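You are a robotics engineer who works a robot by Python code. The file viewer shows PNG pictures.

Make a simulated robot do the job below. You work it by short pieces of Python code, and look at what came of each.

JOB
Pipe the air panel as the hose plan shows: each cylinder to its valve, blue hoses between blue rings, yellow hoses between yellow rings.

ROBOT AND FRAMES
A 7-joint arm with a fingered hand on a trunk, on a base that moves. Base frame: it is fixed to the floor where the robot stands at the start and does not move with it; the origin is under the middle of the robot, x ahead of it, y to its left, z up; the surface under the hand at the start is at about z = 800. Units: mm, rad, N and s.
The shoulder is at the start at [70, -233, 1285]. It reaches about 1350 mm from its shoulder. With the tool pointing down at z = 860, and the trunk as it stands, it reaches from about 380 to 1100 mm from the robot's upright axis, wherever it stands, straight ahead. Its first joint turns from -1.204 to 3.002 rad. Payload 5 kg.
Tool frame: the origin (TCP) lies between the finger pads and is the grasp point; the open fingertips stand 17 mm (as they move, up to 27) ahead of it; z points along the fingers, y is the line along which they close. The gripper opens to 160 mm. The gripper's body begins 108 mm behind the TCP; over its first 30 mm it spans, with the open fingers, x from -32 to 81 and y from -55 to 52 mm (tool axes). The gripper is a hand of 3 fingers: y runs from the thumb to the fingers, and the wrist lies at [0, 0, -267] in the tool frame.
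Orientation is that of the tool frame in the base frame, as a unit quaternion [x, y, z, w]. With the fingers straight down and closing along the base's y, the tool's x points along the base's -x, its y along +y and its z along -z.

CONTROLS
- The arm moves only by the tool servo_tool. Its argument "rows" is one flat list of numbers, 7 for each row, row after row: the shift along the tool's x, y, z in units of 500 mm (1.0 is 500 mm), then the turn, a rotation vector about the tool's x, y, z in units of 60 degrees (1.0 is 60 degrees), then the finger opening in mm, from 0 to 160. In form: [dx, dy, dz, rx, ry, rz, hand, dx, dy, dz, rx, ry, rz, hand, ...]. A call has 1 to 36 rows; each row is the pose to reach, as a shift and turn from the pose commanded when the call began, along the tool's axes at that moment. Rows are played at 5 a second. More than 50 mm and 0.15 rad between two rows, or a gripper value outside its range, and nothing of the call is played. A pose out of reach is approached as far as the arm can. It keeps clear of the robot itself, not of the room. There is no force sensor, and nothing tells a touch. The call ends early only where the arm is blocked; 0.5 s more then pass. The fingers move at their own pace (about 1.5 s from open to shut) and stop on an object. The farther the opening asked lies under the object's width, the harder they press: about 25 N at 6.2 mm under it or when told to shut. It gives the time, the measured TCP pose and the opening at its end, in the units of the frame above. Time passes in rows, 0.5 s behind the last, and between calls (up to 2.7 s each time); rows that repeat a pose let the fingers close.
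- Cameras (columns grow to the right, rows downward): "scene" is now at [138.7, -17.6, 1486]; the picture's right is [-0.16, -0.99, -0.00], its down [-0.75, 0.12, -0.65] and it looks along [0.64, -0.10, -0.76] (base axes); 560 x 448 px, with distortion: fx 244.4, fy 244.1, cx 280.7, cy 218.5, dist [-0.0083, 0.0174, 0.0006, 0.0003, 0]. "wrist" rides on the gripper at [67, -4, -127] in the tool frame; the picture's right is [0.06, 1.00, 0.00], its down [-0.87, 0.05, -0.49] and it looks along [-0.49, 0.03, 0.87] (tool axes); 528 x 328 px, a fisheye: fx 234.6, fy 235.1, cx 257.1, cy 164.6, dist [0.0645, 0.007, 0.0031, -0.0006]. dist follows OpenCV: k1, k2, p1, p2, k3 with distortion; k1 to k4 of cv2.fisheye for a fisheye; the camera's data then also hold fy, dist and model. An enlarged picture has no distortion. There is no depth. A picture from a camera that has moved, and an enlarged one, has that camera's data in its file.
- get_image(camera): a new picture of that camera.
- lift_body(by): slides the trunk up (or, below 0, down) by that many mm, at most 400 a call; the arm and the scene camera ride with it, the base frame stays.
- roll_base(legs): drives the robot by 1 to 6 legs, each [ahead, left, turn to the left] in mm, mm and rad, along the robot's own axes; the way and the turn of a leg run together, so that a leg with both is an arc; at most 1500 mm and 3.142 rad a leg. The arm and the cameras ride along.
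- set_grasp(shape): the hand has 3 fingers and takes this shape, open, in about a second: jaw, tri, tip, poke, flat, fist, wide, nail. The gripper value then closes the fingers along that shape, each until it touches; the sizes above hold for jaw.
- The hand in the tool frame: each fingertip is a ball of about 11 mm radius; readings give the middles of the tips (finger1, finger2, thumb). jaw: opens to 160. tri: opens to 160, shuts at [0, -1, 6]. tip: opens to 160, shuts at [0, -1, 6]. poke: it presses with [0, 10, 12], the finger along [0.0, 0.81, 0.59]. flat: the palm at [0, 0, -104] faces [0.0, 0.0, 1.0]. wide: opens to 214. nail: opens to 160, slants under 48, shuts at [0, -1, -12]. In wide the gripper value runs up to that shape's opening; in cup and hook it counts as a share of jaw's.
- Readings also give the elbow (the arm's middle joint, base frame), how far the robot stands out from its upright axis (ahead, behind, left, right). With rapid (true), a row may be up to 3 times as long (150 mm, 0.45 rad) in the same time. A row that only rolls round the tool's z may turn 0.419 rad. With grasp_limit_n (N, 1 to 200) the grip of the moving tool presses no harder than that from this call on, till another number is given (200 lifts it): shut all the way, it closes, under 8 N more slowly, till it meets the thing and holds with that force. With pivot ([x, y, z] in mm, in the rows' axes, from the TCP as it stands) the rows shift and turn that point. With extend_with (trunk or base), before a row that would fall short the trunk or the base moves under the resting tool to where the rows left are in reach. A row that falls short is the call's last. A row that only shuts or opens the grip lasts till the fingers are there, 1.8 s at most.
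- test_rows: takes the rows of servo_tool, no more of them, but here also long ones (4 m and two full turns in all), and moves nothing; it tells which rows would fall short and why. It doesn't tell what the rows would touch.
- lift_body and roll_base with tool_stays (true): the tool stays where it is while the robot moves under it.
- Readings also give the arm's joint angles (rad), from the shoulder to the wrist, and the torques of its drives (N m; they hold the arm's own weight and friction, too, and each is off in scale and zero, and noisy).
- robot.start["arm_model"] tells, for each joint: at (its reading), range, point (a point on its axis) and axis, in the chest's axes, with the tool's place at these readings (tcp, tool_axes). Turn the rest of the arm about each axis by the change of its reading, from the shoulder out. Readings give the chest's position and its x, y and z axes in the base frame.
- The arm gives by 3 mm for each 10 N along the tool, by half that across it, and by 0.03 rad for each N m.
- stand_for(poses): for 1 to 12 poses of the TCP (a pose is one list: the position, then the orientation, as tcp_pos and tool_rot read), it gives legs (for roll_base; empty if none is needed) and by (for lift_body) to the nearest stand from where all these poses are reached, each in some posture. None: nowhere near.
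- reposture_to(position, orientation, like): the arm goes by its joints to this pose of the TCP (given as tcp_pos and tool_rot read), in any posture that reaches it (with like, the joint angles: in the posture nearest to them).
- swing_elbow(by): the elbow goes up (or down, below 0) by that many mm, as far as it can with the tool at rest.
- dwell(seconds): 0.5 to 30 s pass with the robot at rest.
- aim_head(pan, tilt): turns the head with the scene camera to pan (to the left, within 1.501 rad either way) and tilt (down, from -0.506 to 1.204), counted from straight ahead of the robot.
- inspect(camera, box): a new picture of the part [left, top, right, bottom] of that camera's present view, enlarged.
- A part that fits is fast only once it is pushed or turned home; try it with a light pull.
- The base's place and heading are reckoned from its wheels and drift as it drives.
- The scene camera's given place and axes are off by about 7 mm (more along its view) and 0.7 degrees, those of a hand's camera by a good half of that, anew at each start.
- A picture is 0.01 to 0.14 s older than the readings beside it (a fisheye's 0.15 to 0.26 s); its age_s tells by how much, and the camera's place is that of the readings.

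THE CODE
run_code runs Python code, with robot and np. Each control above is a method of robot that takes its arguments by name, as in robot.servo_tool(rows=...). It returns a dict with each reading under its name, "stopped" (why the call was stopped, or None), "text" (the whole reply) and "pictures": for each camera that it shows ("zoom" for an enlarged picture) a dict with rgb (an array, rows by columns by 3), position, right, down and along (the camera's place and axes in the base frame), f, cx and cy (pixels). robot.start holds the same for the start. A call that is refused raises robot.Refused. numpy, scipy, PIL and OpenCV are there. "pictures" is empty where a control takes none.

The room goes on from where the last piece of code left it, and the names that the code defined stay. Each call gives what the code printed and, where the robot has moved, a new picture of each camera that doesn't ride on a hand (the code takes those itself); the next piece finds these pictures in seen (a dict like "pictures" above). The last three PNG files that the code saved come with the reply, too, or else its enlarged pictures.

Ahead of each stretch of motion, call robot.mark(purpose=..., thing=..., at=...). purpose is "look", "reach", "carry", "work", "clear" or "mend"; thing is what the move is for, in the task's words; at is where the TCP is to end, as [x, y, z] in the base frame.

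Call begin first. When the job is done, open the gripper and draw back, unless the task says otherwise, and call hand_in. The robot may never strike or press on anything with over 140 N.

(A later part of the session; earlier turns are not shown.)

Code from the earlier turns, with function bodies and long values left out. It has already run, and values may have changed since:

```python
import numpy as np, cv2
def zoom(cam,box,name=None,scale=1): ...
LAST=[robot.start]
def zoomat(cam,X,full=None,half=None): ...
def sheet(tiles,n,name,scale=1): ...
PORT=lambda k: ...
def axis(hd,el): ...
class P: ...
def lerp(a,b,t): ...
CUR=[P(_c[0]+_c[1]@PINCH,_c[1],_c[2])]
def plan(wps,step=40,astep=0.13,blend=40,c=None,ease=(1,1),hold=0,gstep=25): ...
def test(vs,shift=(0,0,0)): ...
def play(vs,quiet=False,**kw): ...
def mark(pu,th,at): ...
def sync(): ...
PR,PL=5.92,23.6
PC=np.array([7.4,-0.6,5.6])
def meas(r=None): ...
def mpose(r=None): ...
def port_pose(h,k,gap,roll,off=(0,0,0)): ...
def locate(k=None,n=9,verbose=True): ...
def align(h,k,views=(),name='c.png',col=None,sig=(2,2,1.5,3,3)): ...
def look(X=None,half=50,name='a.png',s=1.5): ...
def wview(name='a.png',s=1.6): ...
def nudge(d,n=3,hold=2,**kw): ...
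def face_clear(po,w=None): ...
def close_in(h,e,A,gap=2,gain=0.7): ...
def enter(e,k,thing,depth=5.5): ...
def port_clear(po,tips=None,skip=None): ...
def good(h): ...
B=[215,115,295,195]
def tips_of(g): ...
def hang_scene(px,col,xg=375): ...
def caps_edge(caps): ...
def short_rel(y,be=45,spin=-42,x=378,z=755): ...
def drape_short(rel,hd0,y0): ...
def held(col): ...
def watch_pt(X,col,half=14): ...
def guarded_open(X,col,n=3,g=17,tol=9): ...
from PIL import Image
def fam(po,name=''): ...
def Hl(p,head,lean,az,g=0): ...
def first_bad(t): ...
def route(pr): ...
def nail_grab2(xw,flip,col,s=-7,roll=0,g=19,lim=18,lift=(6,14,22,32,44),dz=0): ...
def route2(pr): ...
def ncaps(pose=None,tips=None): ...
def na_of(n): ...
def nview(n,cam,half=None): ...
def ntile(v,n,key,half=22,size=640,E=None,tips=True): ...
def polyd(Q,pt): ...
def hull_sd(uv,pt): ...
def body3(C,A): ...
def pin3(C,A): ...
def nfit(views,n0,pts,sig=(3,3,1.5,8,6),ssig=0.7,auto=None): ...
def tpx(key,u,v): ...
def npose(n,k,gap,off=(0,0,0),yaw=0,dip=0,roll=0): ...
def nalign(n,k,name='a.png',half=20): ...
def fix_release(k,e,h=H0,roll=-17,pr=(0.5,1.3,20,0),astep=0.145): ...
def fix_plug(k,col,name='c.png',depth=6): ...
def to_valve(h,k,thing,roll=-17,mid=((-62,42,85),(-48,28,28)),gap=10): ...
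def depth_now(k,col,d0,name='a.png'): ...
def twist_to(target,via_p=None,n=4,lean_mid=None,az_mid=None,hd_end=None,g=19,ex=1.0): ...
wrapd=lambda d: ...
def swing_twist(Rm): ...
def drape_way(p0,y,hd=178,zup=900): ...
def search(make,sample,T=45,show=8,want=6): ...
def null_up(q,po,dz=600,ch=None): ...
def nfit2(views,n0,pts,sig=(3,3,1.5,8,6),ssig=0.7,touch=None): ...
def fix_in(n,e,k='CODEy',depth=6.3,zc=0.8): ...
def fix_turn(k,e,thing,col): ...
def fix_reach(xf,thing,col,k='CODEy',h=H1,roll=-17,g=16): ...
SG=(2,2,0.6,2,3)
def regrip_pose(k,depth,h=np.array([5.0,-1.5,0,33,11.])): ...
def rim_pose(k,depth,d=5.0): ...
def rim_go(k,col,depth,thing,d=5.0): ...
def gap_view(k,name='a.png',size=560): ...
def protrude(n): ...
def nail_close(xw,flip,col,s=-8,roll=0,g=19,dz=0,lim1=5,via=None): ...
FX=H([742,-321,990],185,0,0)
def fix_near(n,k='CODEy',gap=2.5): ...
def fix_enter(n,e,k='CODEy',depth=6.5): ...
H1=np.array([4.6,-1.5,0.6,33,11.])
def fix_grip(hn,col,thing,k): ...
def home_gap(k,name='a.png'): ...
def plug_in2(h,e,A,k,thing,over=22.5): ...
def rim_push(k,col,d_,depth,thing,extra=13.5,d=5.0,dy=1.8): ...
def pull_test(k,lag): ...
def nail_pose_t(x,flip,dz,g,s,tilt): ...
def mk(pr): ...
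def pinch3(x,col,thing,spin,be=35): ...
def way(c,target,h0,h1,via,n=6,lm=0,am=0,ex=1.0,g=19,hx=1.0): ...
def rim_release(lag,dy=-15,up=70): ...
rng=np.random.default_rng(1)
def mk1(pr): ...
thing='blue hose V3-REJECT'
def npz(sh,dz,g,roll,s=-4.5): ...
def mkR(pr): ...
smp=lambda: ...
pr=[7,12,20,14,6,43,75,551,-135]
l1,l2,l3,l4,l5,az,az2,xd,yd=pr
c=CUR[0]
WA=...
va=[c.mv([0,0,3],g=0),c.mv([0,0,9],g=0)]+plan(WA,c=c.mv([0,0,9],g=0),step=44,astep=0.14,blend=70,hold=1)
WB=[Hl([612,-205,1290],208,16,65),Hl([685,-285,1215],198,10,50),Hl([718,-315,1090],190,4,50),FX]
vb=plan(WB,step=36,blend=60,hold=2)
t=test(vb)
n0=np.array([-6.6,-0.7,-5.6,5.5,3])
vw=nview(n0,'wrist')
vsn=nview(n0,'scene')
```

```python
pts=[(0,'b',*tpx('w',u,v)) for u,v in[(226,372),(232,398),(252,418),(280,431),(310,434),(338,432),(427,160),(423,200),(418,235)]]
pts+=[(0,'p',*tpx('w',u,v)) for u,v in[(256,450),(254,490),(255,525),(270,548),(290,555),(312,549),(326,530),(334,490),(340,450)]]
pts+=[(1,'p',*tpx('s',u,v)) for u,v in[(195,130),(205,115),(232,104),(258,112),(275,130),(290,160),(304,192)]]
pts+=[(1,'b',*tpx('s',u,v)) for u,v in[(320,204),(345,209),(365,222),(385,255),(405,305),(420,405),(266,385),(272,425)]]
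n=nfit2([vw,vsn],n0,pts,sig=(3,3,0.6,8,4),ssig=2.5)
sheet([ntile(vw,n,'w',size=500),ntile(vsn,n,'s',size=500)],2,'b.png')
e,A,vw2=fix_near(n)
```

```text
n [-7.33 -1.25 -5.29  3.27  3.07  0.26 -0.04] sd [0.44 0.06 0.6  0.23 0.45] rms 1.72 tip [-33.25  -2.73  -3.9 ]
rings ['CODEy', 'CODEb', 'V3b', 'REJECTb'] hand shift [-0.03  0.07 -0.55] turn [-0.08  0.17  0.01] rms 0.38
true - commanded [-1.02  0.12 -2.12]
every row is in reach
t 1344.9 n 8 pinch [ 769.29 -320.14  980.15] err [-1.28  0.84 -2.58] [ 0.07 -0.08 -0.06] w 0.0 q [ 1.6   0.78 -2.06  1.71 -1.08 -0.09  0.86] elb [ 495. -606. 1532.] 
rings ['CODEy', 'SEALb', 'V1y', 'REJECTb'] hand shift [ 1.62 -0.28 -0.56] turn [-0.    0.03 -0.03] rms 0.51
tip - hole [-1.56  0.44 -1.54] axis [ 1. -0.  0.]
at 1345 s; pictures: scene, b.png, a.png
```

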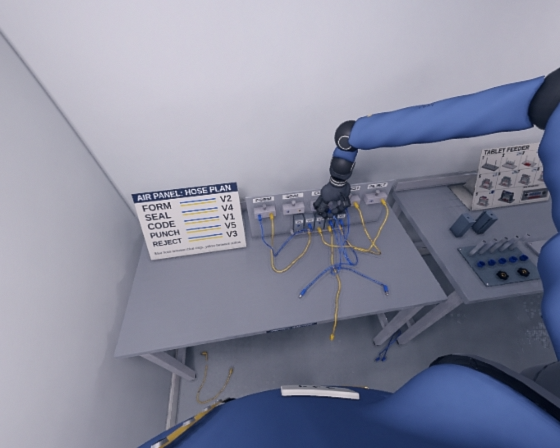

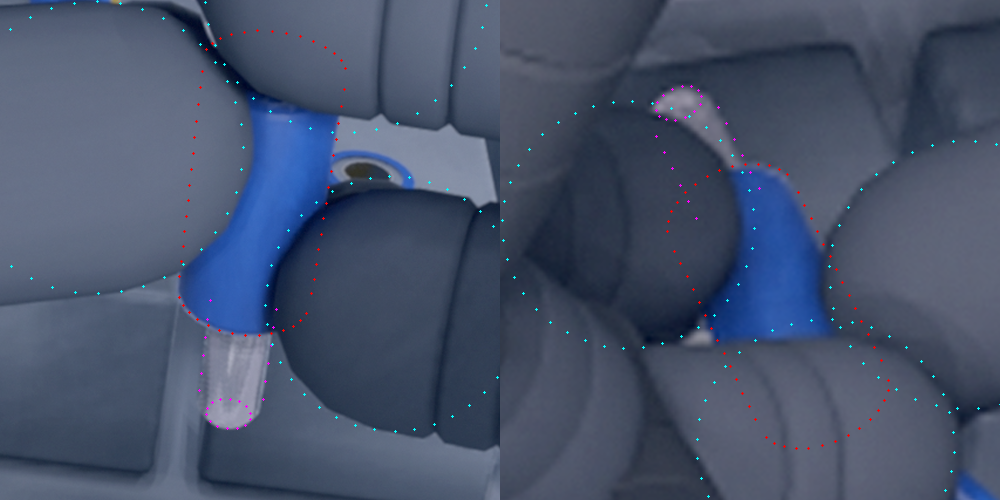

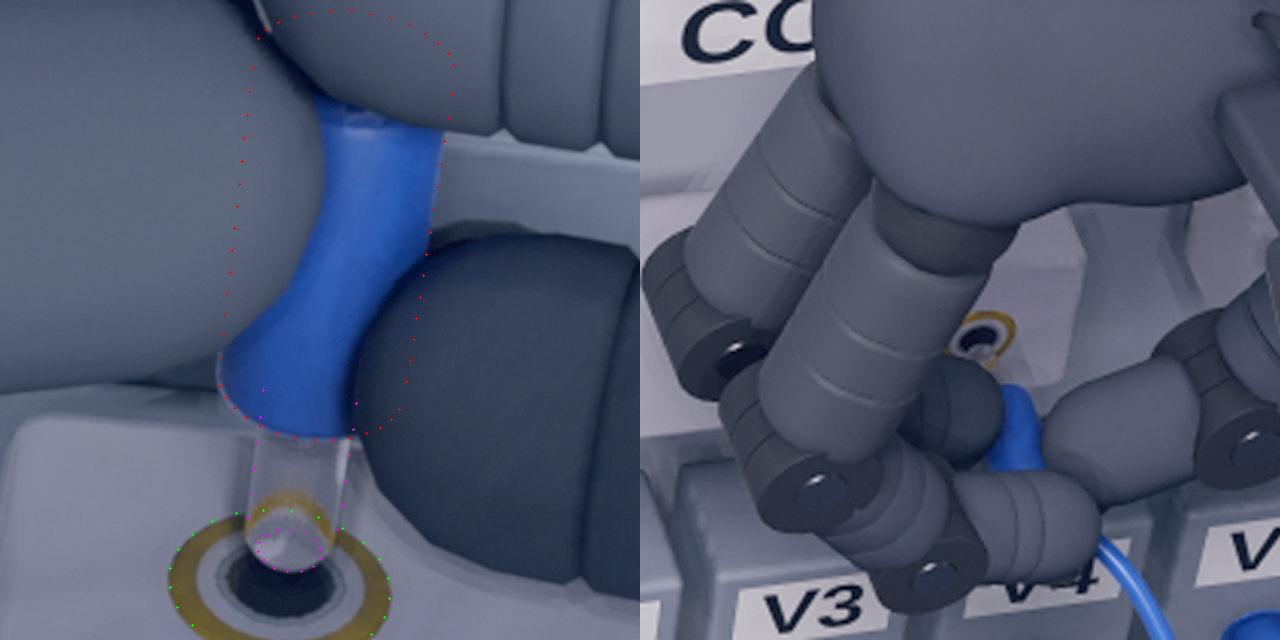

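```python
e,okk=fix_enter(n,e); print(e,okk)
```

```text
rings ['SEALb', 'V1y', 'REJECTb'] hand shift [1.69 0.49 0.1 ] turn [ 0.05 -0.06  0.03] rms 0.53
tip - hole [-1.54 -0.89  1.04] axis [ 1. -0.  0.]
moved [ 4.81  1.37 -0.1 ] of 3.7438161634083373
rings ['SEALb', 'V1y', 'REJECTb'] hand shift [0.96 0.12 0.62] turn [ 0.03 -0.03 -0.01] rms 0.47
tip - hole [2.35 0.1  1.56] axis [ 1. -0.  0.]
[[14.3, 4.3, -12.3], [-14.7, 10.6, -11.4], [-0.8, -14.2, -11.9]]
rings ['V1b', 'SEALb', 'V1y', 'REJECTb'] hand shift [ 0.25  0.05 -0.78] turn [-0.06 -0.01  0.03] rms 0.70
tip - hole [4.99 0.36 1.08] axis [ 1. -0.  0.]
[4.99 0.36 1.08] True
at 1352 s; pictures: scene, c.png, b.png, a.png
```

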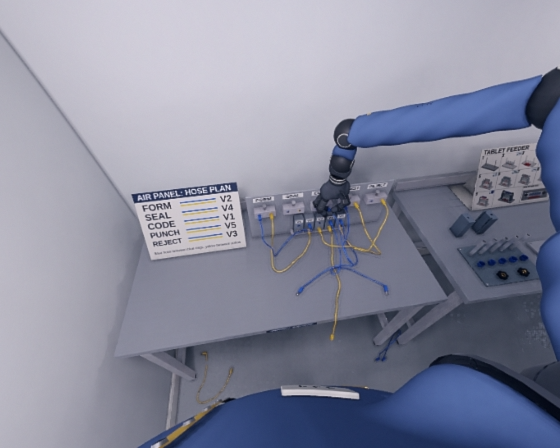

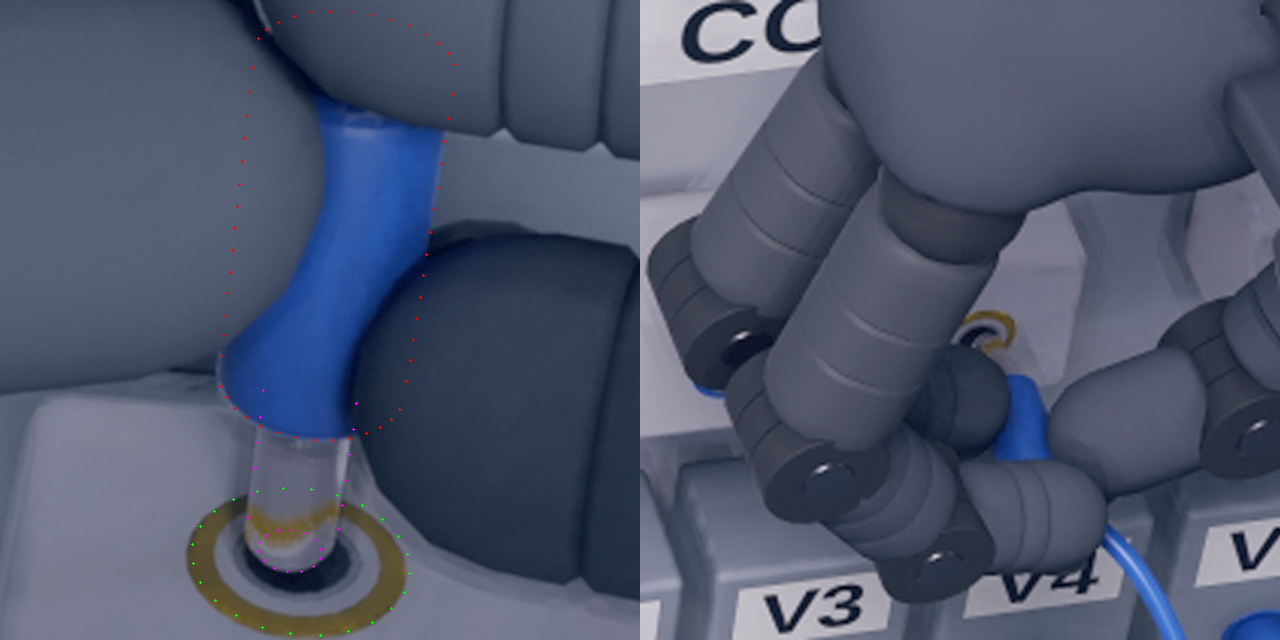

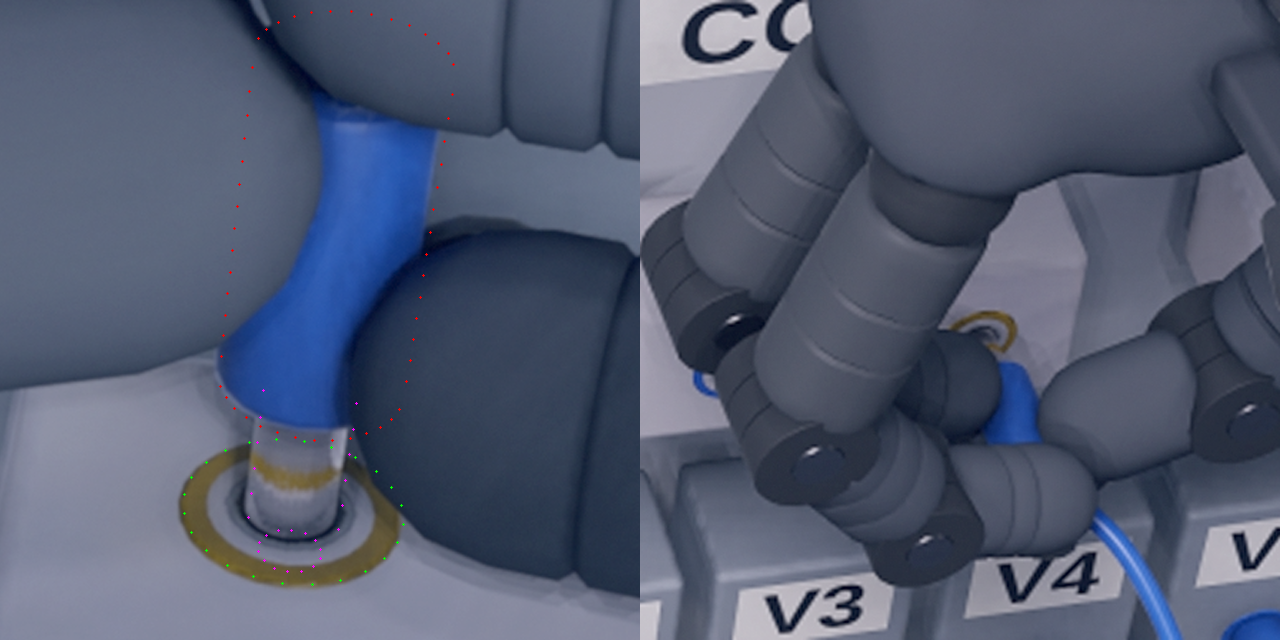

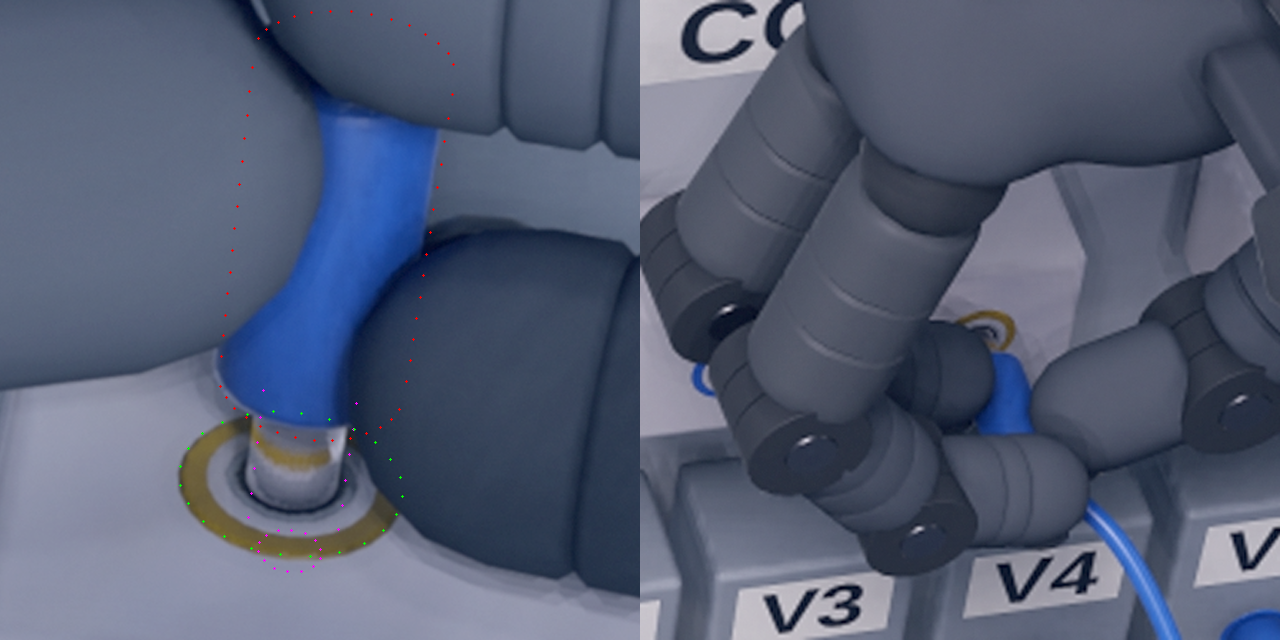

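```python
n2=n+[0.7,0,0,0,0]
c=CUR[0]; play([c.mv([1.4,-0.1,-0.4]),c.mv([2.8,-0.2,-0.6]),c.mv([2.8,-0.2,-0.6])],quiet=True); print(LAST[0]['fingertips'])
e,A,vw=nalign(n2,'CODEy')
```

```text
[[14.3, 4.3, -12.3], [-14.7, 10.6, -11.4], [-0.8, -14.2, -11.9]]
rings ['V1b', 'SEALb', 'V1y', 'REJECTb'] hand shift [1.66 0.24 0.39] turn [-0.03 -0.03  0.03] rms 0.60
tip - hole [7.07 0.33 1.01] axis [ 1. -0.  0.]
at 1357 s; pictures: scene, a.png
```

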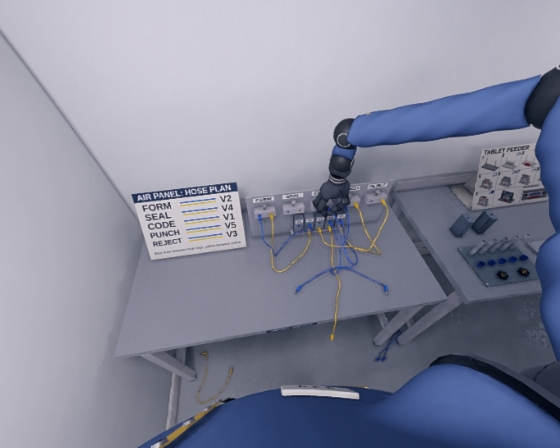

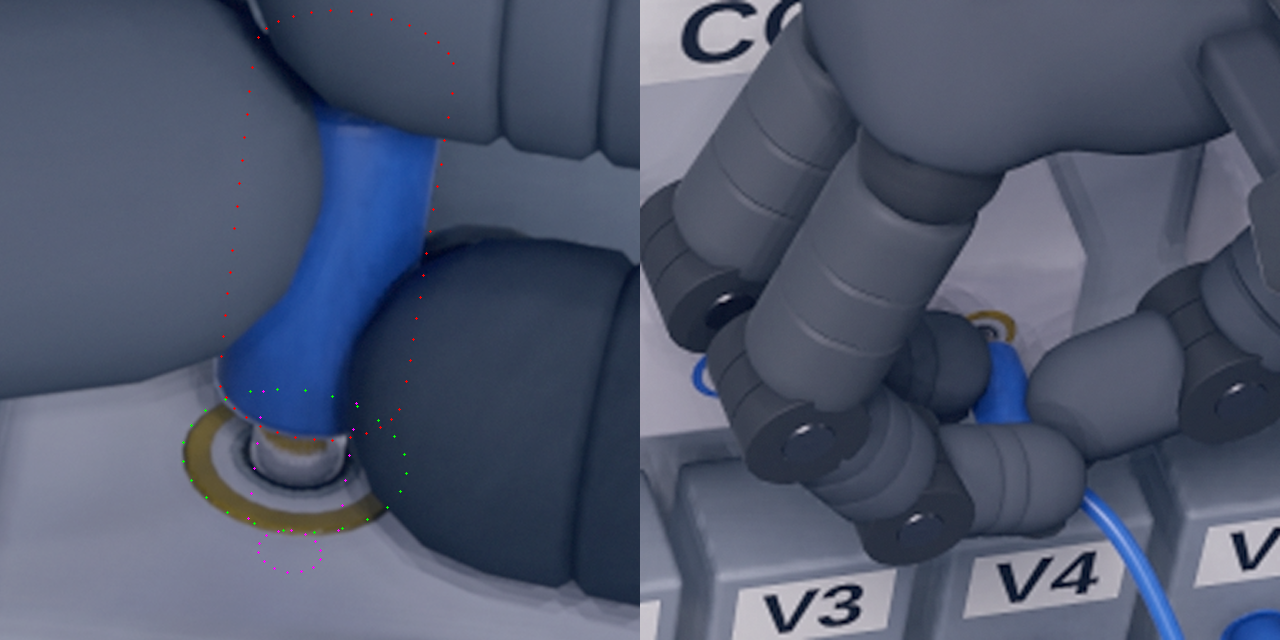

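```python
xf,v=fix_turn('CODEy',e,thing,'b')
```

```text
every row is in reach
t 1368.9 n 32 pinch [ 712.16 -320.65 1069.07] err [ 0.45  0.32 -0.67] [ 0.13  0.09 -0.07] w 28.8 q [ 0.21  0.64 -0.87  2.2   1.49 -1.1   1.56] elb [ 194. -545. 1089.] 
rings ['V3b', 'REJECTb', 'V1b', 'V1y'] hand shift [-0.14 -0.35 -0.3 ] turn [ 0.02  0.05 -0.02] rms 0.63
depth, heading, elevation, shift [ 7.26 -1.71 -2.6   0.02  0.04  0.04] n 53 rms 0.32
at 1370 s; pictures: scene, b.png, a.png
```

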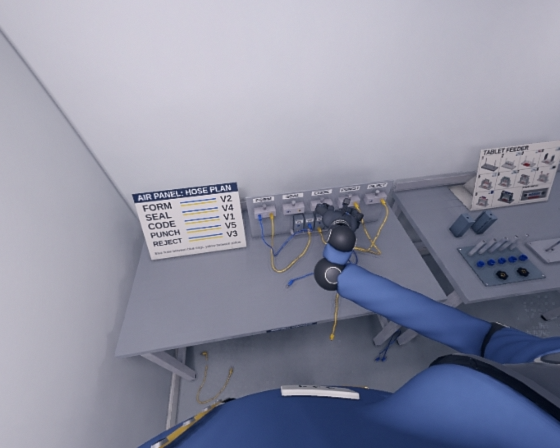

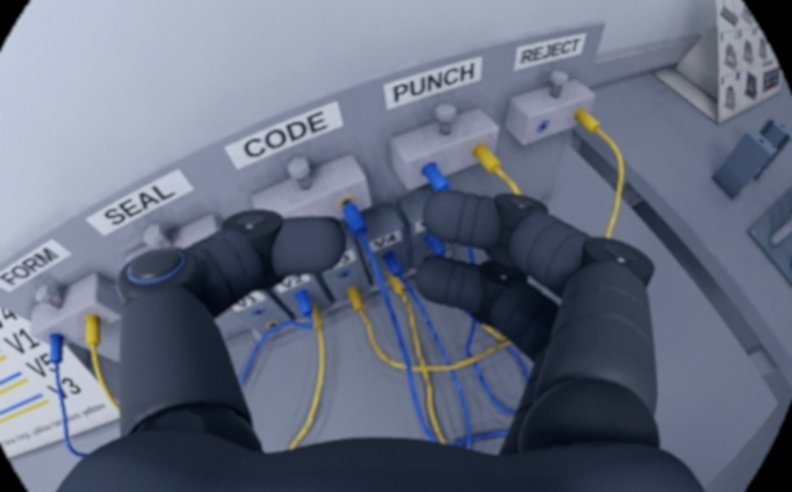

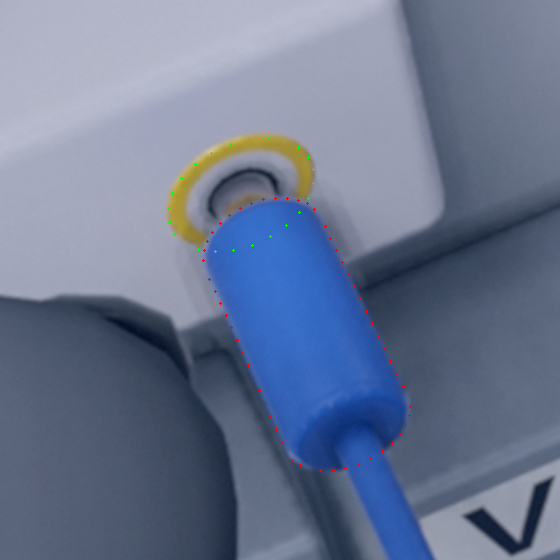

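```python
k='V3b'
for roll in(-25,-17,-10,-3,5,12):
    pp=port_pose(H1,k,-14.2,roll); pr_=P(PORT(k)-[PL+5,0,0]-pp.R@PC,pp.R,13)
    print(roll,port_clear(port_pose(H1,k,-7,roll),tips_of(3)),port_clear(pp,tips_of(3)),port_clear(pr_.mv([-4,0,0]),tips_of(13)),port_clear(pr_,tips_of(0)))
hn=fix_reach(xf,thing,'b',h=H1)
```

```text
-25 {'V2b': 0.3, 'V3y': 5.8} {'V2b': -5.5, 'V3y': 1.6} {'V2b': 5.6} {'V2b': 7.1, 'V3y': 10.3}
-17 {'V2b': 2.5, 'V3y': 5.0} {'V2b': -2.0, 'V4b': 12.9, 'V3y': 0.6} {'V2b': 7.2} {'V2b': 9.1, 'V3y': 9.5}
-10 {'V2b': 3.8, 'V3y': 4.9} {'V2b': -0.4, 'V4b': 10.6, 'V3y': 0.5} {'V2b': 8.8, 'V3y': 14.5} {'V2b': 10.6, 'V3y': 9.3}
-3 {'V2b': 5.7, 'V4b': 14.1, 'V3y': 5.4} {'V2b': 1.9, 'V4b': 8.9, 'V3y': 1.2} {'V2b': 10.5, 'V3y': 13.9} {'V2b': 12.1, 'V3y': 9.6}
5 {'V2b': 8.8, 'V4b': 13.3, 'V3y': 6.7} {'V2b': 5.5, 'V4b': 7.9, 'V3y': 2.7} {'V2b': 12.5, 'V3y': 13.7} {'V2b': 14.6, 'V3y': 10.5}
12 {'V2b': 12.0, 'V4b': 13.2, 'V3y': 8.3} {'V2b': 9.2, 'V4b': 7.9, 'V3y': 4.6} {'V2b': 14.0, 'V3y': 14.1} {'V3y': 11.6}
13 every row is in reach face [38, 37, 36, 35, 34, 34, 32, 28, 22, 17, 11, 6, 6] {}
t 1374.2 n 13 pinch [ 774.79 -314.17  984.03] err [-0.22  0.54  0.68] [ 0.1   0.13 -0.04] w 16.2 q [ 0.14  0.56 -0.72  1.97  1.02 -0.99  1.94] elb [ 166. -508. 1058.] 
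rings ['CODEb', 'V3b', 'SEALy', 'SEALb', 'REJECTb'] hand shift [-0.33 -1.55 -2.33] turn [ 0.02 -0.03 -0.1 ] rms 0.66
depth, heading, elevation, shift [ 7.16 -2.17 -2.79  0.01  0.17 -0.15] n 47 rms 0.39
h now [ 4.85 -1.    1.86 29.78  9.71]
at 1374 s; pictures: scene, a.png
```

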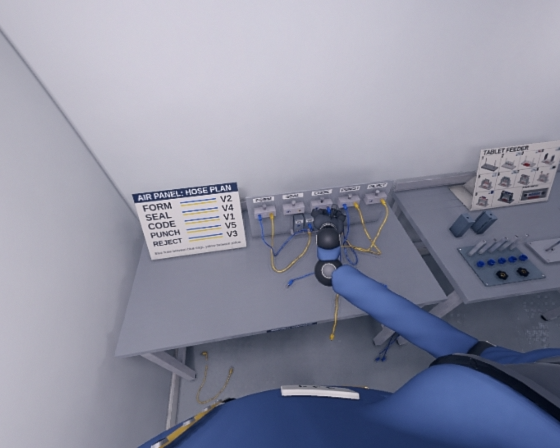

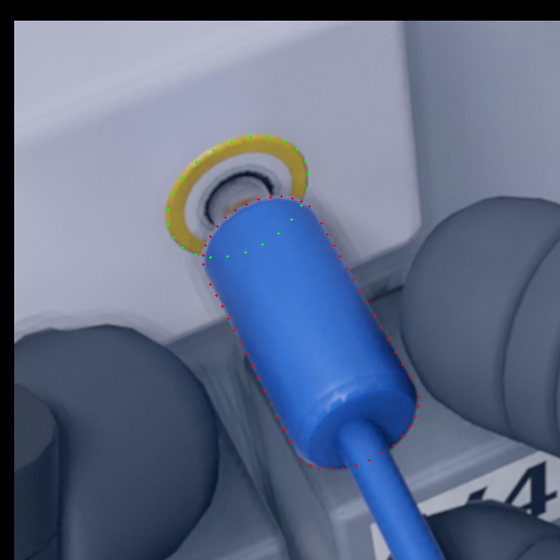

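```python
h=fix_grip(hn,'b',thing,k); print(good(h))
if good(h):
    h,e,A=to_valve(h,k,thing,roll=0,mid=((-58,-8,62),(-46,0,22)))
    look(np.array([650,-280,850.]),80,'b.png',1.6)
```

```text
w 6.1 [[15.5, 14.5, 6.0], [-15.4, 2.8, 1.4], [-0.1, -8.3, 2.0]]
moved [-24.    -0.32  -0.46] w 5.2 [[15.5, 14.5, 6.0], [-14.7, 2.0, 2.1], [-0.1, -8.3, 2.0]]
h [ 3.64 -2.95 -0.13 30.97 12.88 -0.01 -0.  ] sd [0.55 0.22 0.74 1.42 0.86] n [30] rms 0.30 tip [ 18.89 -10.37  30.52]
True
after: every row is in reach
[]
n 10 face 24 edge 46 wrist 142 q [ 0.04  0.56 -0.67  1.86  0.66 -0.84  2.54] every row is in reach
t 1382.3 n 10 pinch [ 759.74 -288.56  881.67] err [ 0.37  0.55 -2.31] [-0.18  0.24 -0.21] w 5.2 q [ 0.04  0.56 -0.68  1.87  0.68 -0.85  2.52] elb [ 117. -509. 1049.] 
wrist clearance 138
h [ 3.34 -3.15 -0.18 31.13 13.31 -0.   -0.  ] sd [0.47 0.2  0.61 1.24 0.71] n [29] rms 0.45 tip [ 18.76 -10.28  30.21]
rings ['V3b', 'CODEb', 'SEALy'] hand shift [-1.02  0.34  0.86] turn [ 0.   -0.02  0.08] rms 0.47
tip - hole [-11.     0.89  -1.54] axis [ 1.    0.01 -0.  ]
at 1382 s; pictures: scene, c.png, a.png, b.png
```

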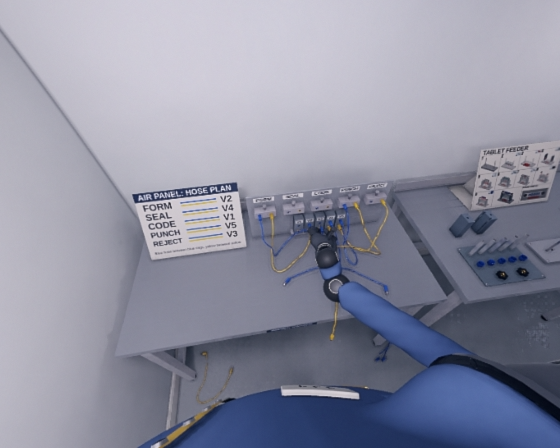

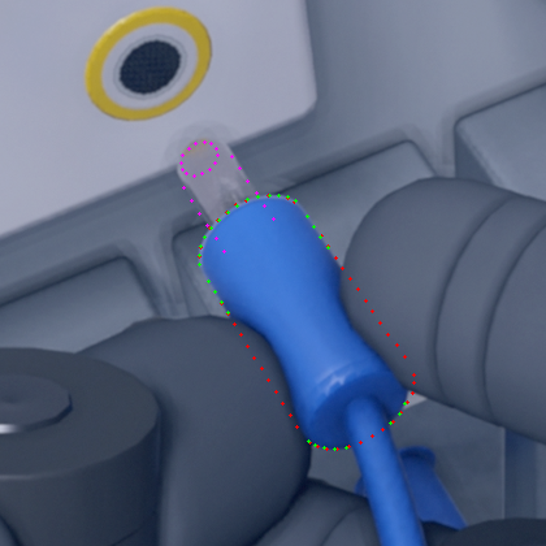

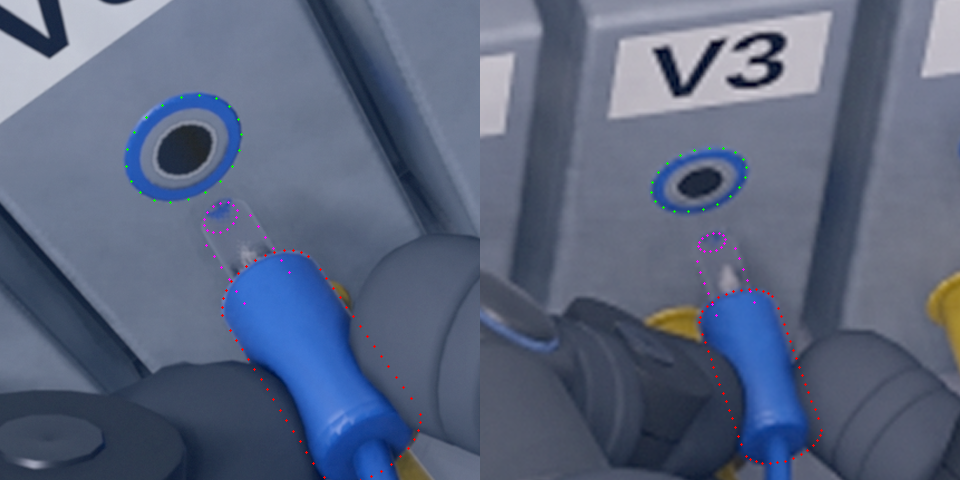

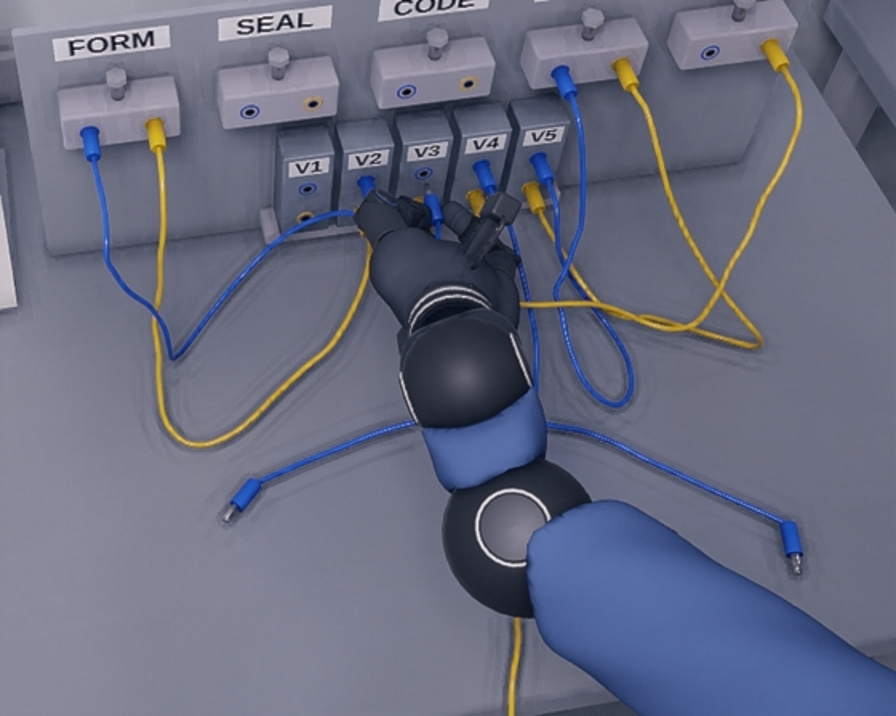

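```python
def plug_in3(h,e,A,k,thing,over=11.5):
    mark('carry',thing,CUR[0].mv([24,0,0]))
    close_in(h,e,A); h,e,A=align(h,k,name='c.png',sig=SG)
    if np.hypot(e[1],e[2])>1.3 or e[0]<-3.5:
        nudge([max(0,-1.8-e[0]),-e[1],-e[2]],n=1,hold=2); h,e,A=align(h,k,name='c.png',sig=SG)
    if np.hypot(e[1],e[2])>1.5: print('not lined up'); return h,e,False
    lag=enter(np.array([e[0],e[1],e[2]+0.0]),k,thing)
    h2,e2,A2=align(h,k,name='b.png',sig=SG)
    if not(lag<3.6 and e2[0]>2.6 and np.hypot(e2[1],e2[2]+0.3)<1.5): print('NOT IN'); return h2,e2,False
    c=CUR[0].mv([0,-0.5*e2[1],-0.5*e2[2]]); d=over-e2[0]
    play([c.mv([x*d,0,-0.04*x*d]) for x in(0.3,0.7,1,1)],grasp_limit_n=60,quiet=True)
    h3,e3,A3=align(h2,k,name='b.png',sig=SG); return h3,e3,e3[0]>6.5
h,e,okk=plug_in3(h,e,A,k,thing); print(okk)
if okk: d_,v=rim_go(k,'b',e[0],thing)
```

```text
h [ 3.41 -3.12 -0.16 31.06 13.08  0.    0.  ] sd [0.43 0.2  0.54 1.22 0.78] n [30] rms 0.60 tip [ 18.82 -10.24  30.3 ]
rings ['CODEb', 'SEALy'] hand shift [ 1.19 -0.67 -1.82] turn [-0.05  0.05 -0.03] rms 0.57
tip - hole [-0.92 -1.14 -0.35] axis [ 1.  0. -0.]
entered: moved [ 5.97  1.91 -0.15] of 6.4
h [ 3.23 -3.29 -0.16 31.23 13.14 -0.   -0.  ] sd [0.42 0.19 0.54 1.25 0.77] n [25] rms 0.48 tip [ 18.88 -10.1   30.1 ]
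rings ['CODEb', 'SEALy'] hand shift [-0.32 -0.99 -1.44] turn [-0.03  0.05  0.01] rms 0.47
tip - hole [ 3.4   0.22 -0.06] axis [ 1. -0. -0.]
h [ 2.17 -3.72 -0.21 31.33 13.56 -0.   -0.  ] sd [0.41 0.18 0.54 1.26 0.7 ] n [29] rms 0.58 tip [18.5  -9.6  29.15]
rings ['CODEb', 'SEALy'] hand shift [-0.61  1.08 -0.77] turn [0.05 0.03 0.06] rms 0.38
tip - hole [ 8.38  0.23 -0.01] axis [1.   0.01 0.  ]
True
rings ['CODEb', 'SEALy'] hand shift [-1.15 -0.84 -1.42] turn [-0.03  0.05  0.02] rms 0.46
depth, heading, elevation, shift [ 8.35 -1.29 -0.5   0.    0.07  0.08] n 45 rms 0.88
pinch - rear face [-5.13 -0.88 -1.68]
at 1396 s; pictures: scene, c.png, b.png, a.png
```

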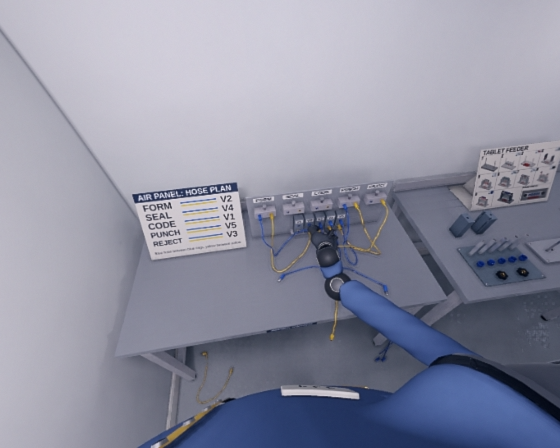

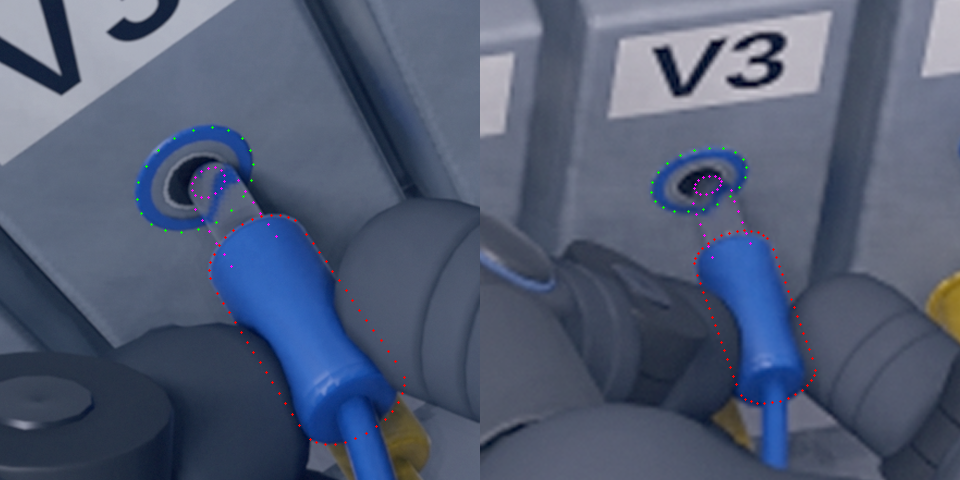

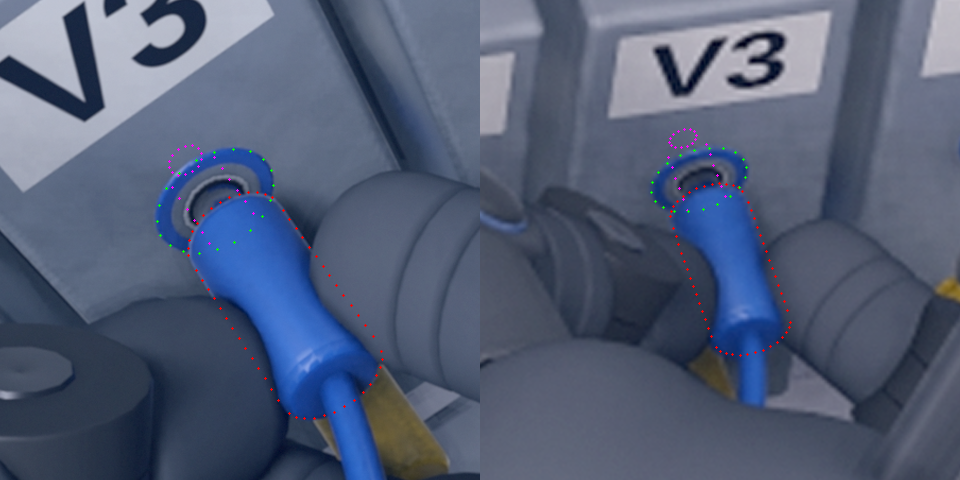

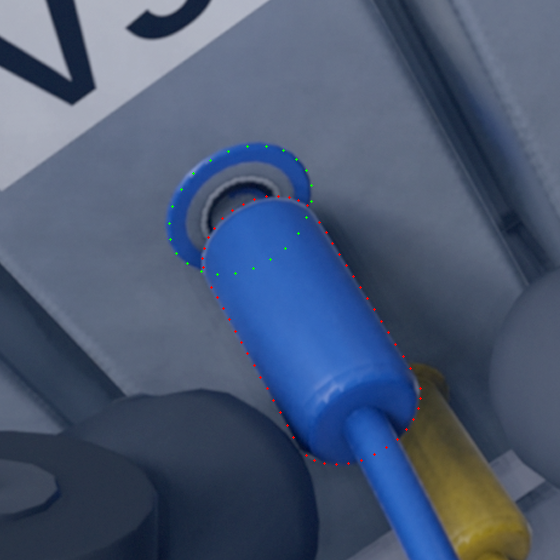

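```python
g_=rim_push(k,'b',d_,v[0],thing); print(g_)
look(np.array([620,-200,830.]),80,'b.png',1.8)
```

```text
1.6 [[15.5, 15.0, 7.5], [-14.5, 6.9, 4.7], [-0.7, -10.9, 4.1]]
grey [5.2, 4.0, 4.1] lag [ 0.85 -0.46  2.27]
4.1
at 1399 s; pictures: scene, a.png, b.png
```

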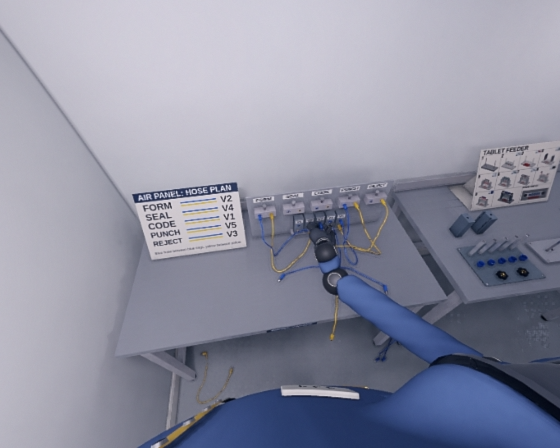

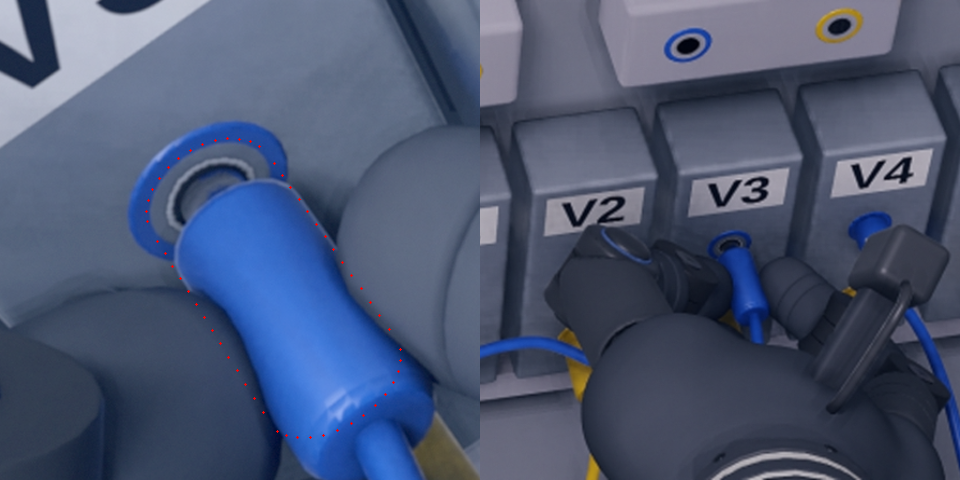

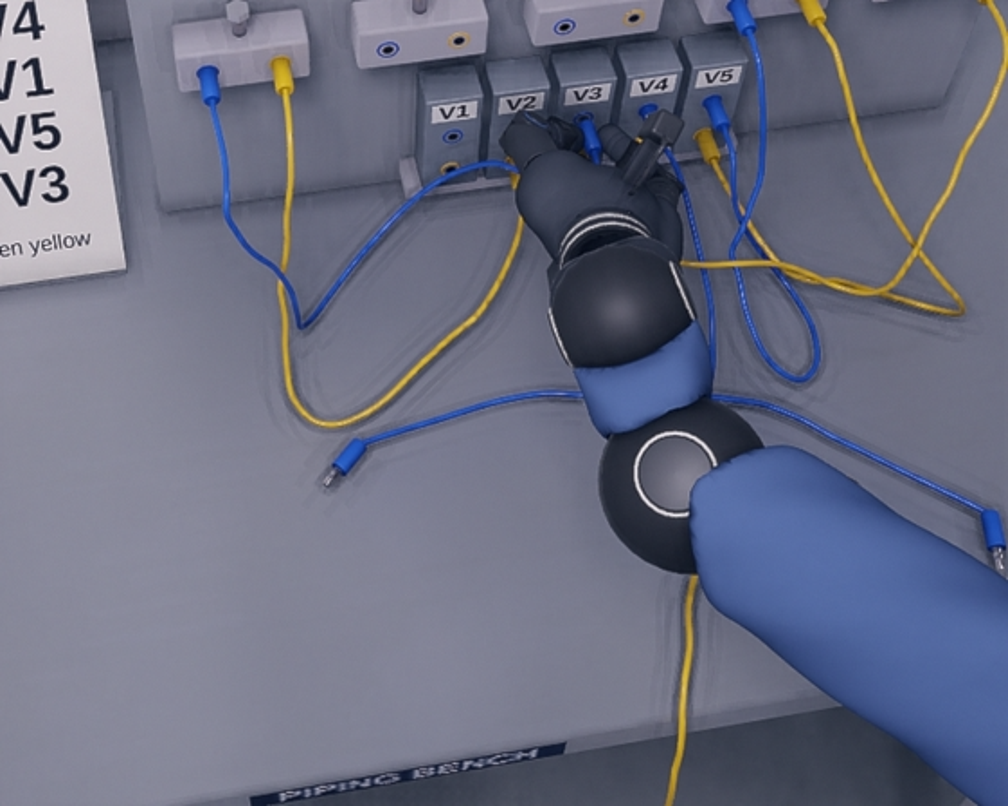

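```python
xf2,v=fix_plug(k,'b','a.png',depth=8.4); p,Rm=meas(); a=axis(*xf2[3:5])
print('pinch - centre',(p+Rm@PC)-xf2[:3])
for nm,t_ in zip(('f1','f2','th'),LAST[0]['fingertips']): print(nm,p+Rm@np.array(t_)-xf2[:3])
print('shut tips rel PC in base axes',[Rm@(np.array(t_)-PC) for t_ in([14.9,10.8,5.4],[-15.4,4.6,5.9],[0.2,-5.7,1.4])])
print(port_clear(mpose()))
z=zoomat('scene',PORT(k)-[20,0,0],half=12); Image.fromarray(z['rgb']).resize((840,672)).save('b.png')
```

```text
rings ['CODEb', 'SEALy'] hand shift [ 0.58 -0.58 -2.14] turn [-0.04  0.05 -0.01] rms 0.53
depth, heading, elevation, shift [ 8.96  0.65  1.36  0.01 -0.22 -0.09] n 36 rms 1.16
pinch - centre [ 1.22  3.53 -0.23]
f1 [ -1.51 -13.88  -1.68]
f2 [-10.04  10.44 -19.26]
th [ 1.91 16.66 -1.21]
shut tips rel PC in base axes [array([ -2.8 , -13.32,   0.95]), array([ -9.53,   9.02, -19.36]), array([-3.58,  9.03, -1.08])]
{'V2b': 3.8, 'V4b': 9.2, 'V3y': 7.3}
at 1399 s; pictures: a.png, b.png
```

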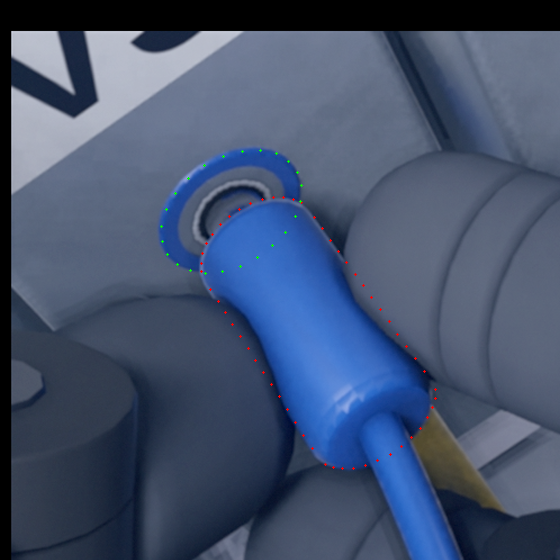

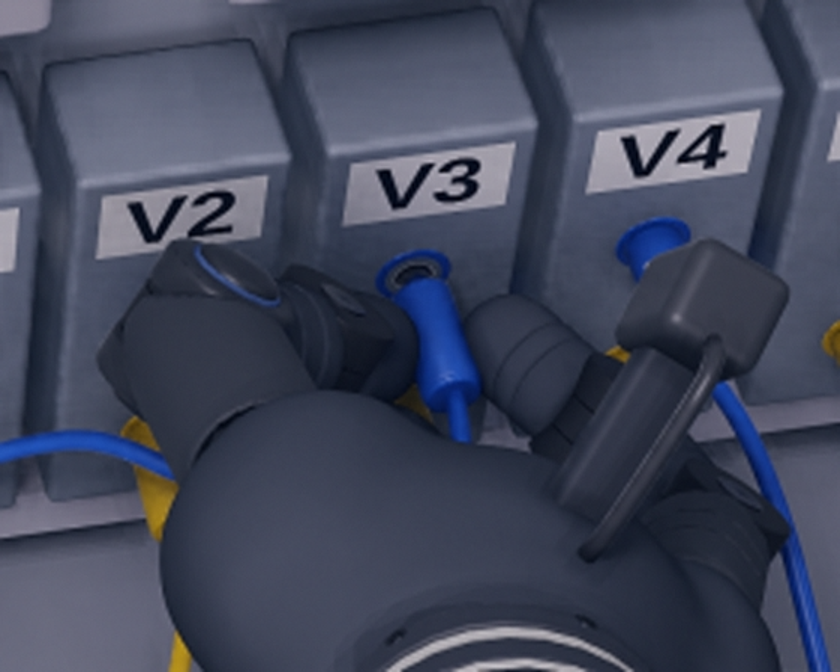

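```python
mark('mend',thing,CUR[0].mv([-20,0,0]))
c=CUR[0]; pt,Rt,_=locate(k,verbose=False); dd=pt-c.p; print(dd)
tg=rim_pose(k,v[0],7.5).mv([0,0.9,1.6])
play([c.mv([-0.5,0,0.5],g=7),c.mv([-2,-0.5,1],g=13),lerp(c,tg,0.5).mv([0,0,0],g=13),lerp(c,tg,0.85).mv([0,0,0],g=13),tg,tg],quiet=True)
xf2,v=fix_plug(k,'b','c.png',depth=v[0]); p,Rm=meas(); d_=(p+Rm@PC)-(xf2[:3]-axis(*xf2[3:5])*PL/2); print('pinch - rear face',d_)
def rim_shut(k,col,d_,d=7.0,dy=1.8):
    g=CUR[0].mv([-d-d_[0],-d_[1]+0.6*dy,-0.9*d_[2]+0.2])
    play([g.mv([0,0,0],g=9),g.mv([0,0,0],g=4),g.mv([0,0,0],g=0)],grasp_limit_n=60,quiet=True); print(LAST[0]['gripper_width'],LAST[0]['fingertips'])
    xf2,v=fix_plug(k,col,'a.png',depth=8.5); p,Rm=meas(); rear=xf2[:3]-axis(*xf2[3:5])*PL/2
    T=[p+Rm@np.array(t_)-rear for t_ in LAST[0]['fingertips']]; print('f1',T[0],'thumb',T[2]); return T,v
T_,v=rim_shut(k,'b',d_)
```

```text
[-0.85  0.46 -2.27]
rings ['CODEb', 'SEALy'] hand shift [ 2.3  -1.19  0.33] turn [-0.01 -0.02 -0.06] rms 0.61
depth, heading, elevation, shift [ 8.65 -0.75 -1.17 -0.    0.05  0.1 ] n 47 rms 0.73
pinch - rear face [-4.36  0.67 -0.8 ]
0.1 [[16.0, 7.1, 5.2], [-15.5, 1.8, 3.4], [0.3, -6.9, 2.3]]
rings ['CODEb', 'SEALy'] hand shift [-1.48 -1.34 -0.47] turn [-0.06  0.03  0.05] rms 0.58
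depth, heading, elevation, shift [ 9.05  2.09 -0.95  0.02 -0.29  0.09] n 33 rms 0.81
f1 [-11.01  -8.43   3.15] thumb [-12.36  12.31  -1.22]
at 1405 s; pictures: scene, c.png, a.png
```

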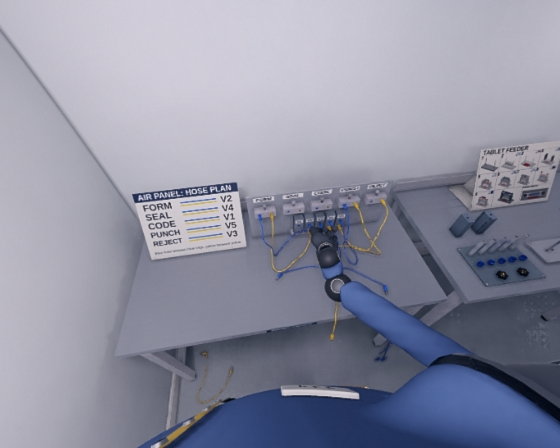

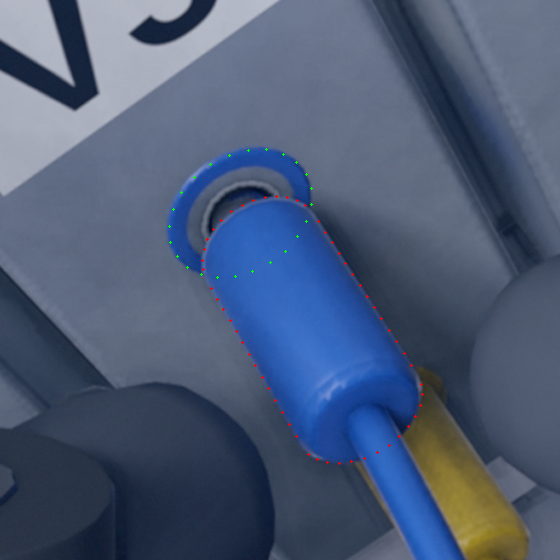

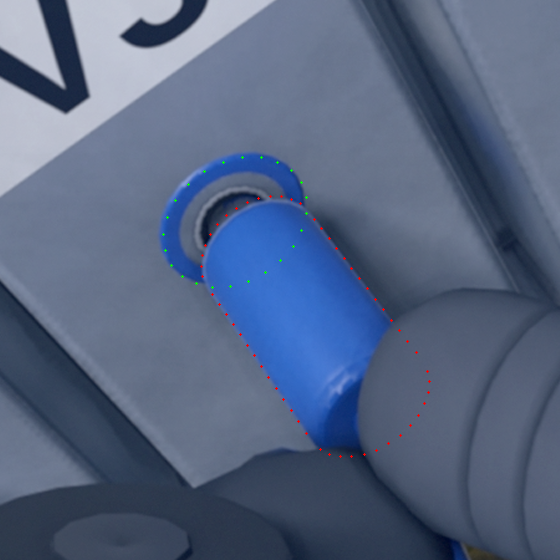

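```python
def rim_drive(k,T_,depth,thing,extra=13.0):
    m=(T_[0]+T_[1])/2; c=CUR[0]; D=(-m[0]-10.0)+14.2-depth+extra; mark('work',thing,c.mv([D-extra,0,0]))
    off=np.array([0,-0.75*m[1],-0.6*m[2]])
    play([c.mv(np.array([x*D,0,-0.02*x*D])+off*min(1,x*5),g=0) for x in(0.12,0.3,0.52,0.72,0.87,1,1)],quiet=True); print(LAST[0]['gripper_width'],LAST[0]['fingertips'])
    return home_gap(k)
g_=rim_drive(k,T_,8.7,thing); print(g_)
```

```text
t: 1406.2
tcp_pos: [768.2, -291.4, 886.5]
tool_rot: [0.813, -0.317, 0.484, -0.068]
gripper_width: 0.1
shape: jaw
fingertips: [[15.4, 9.3, 5.3], [-15.4, -0.4, 3.2], [0.4, -4.5, 1.9]]
joint angles: [0.051, 0.55, -0.661, 1.855, 0.653, -0.864, 2.524]
joint torques: [37.69, 11.54, 25.79, 12.9, 1.89, 6.52, -0.21]
elbow: [124.3, -505.4, 1046.7]
joints allow a turn about the tool's z of: [1.047, -6.283]
trunk travel left (down, up): [-929.0, 11.0]
robot x, y, heading: [-2.3, -0.1, 0.003]
stands out: [791.0, 280.0, 280.0, 609.0]
chest position: [-1.5, -4.6, 1538.0]
chest axes: [[1.0, -0.0002, 0.0008], [0.0002, 1.0, 0.0034], [-0.0008, -0.0034, 1.0]]
head pan, tilt: [-0.155, 0.857]
Traceback (most recent call last):
  File "code458", line 6, in <module>
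    g_=rim_drive(k,T_,8.7,thing); print(g_)
  File "code458", line 4, in rim_drive
    play([c.mv(np.array([x*D,0,-0.02*x*D])+off*min(1,x*5),g=0) for x in(0.12,0.3,0.52,0.72,0.87,1,1)],quiet=True); print(LAST[0]['gripper_width'],LAST[0]['fingertips'])
    ~~~~^^^^^^^^^^^^^^^^^^^^^^^^^^^^^^^^^^^^^^^^^^^^^^^^^^^^^^^^^^^^^^^^^^^^^^^^^^^^^^^^^^^^^^^^^^^^^^^^^^^^^^^^^
  File "code19", line 51, in play
    print(r['text']); raise Stop()
                      ^^^^^^^^^^^^
Stop
at 1406 s; pictures: scene
```

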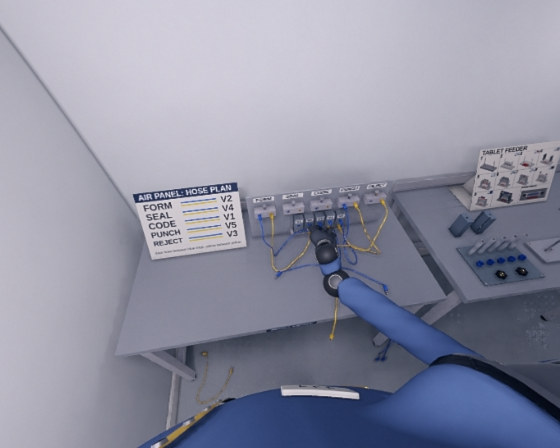

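```python
print(home_gap(k)); look(np.array([620,-200,830.]),80,'b.png',1.8)
```

```text
grey [0.0, 0.0, 0.0] lag [14.68 -2.93  4.16]
0.0
at 1406 s; pictures: a.png, b.png
```

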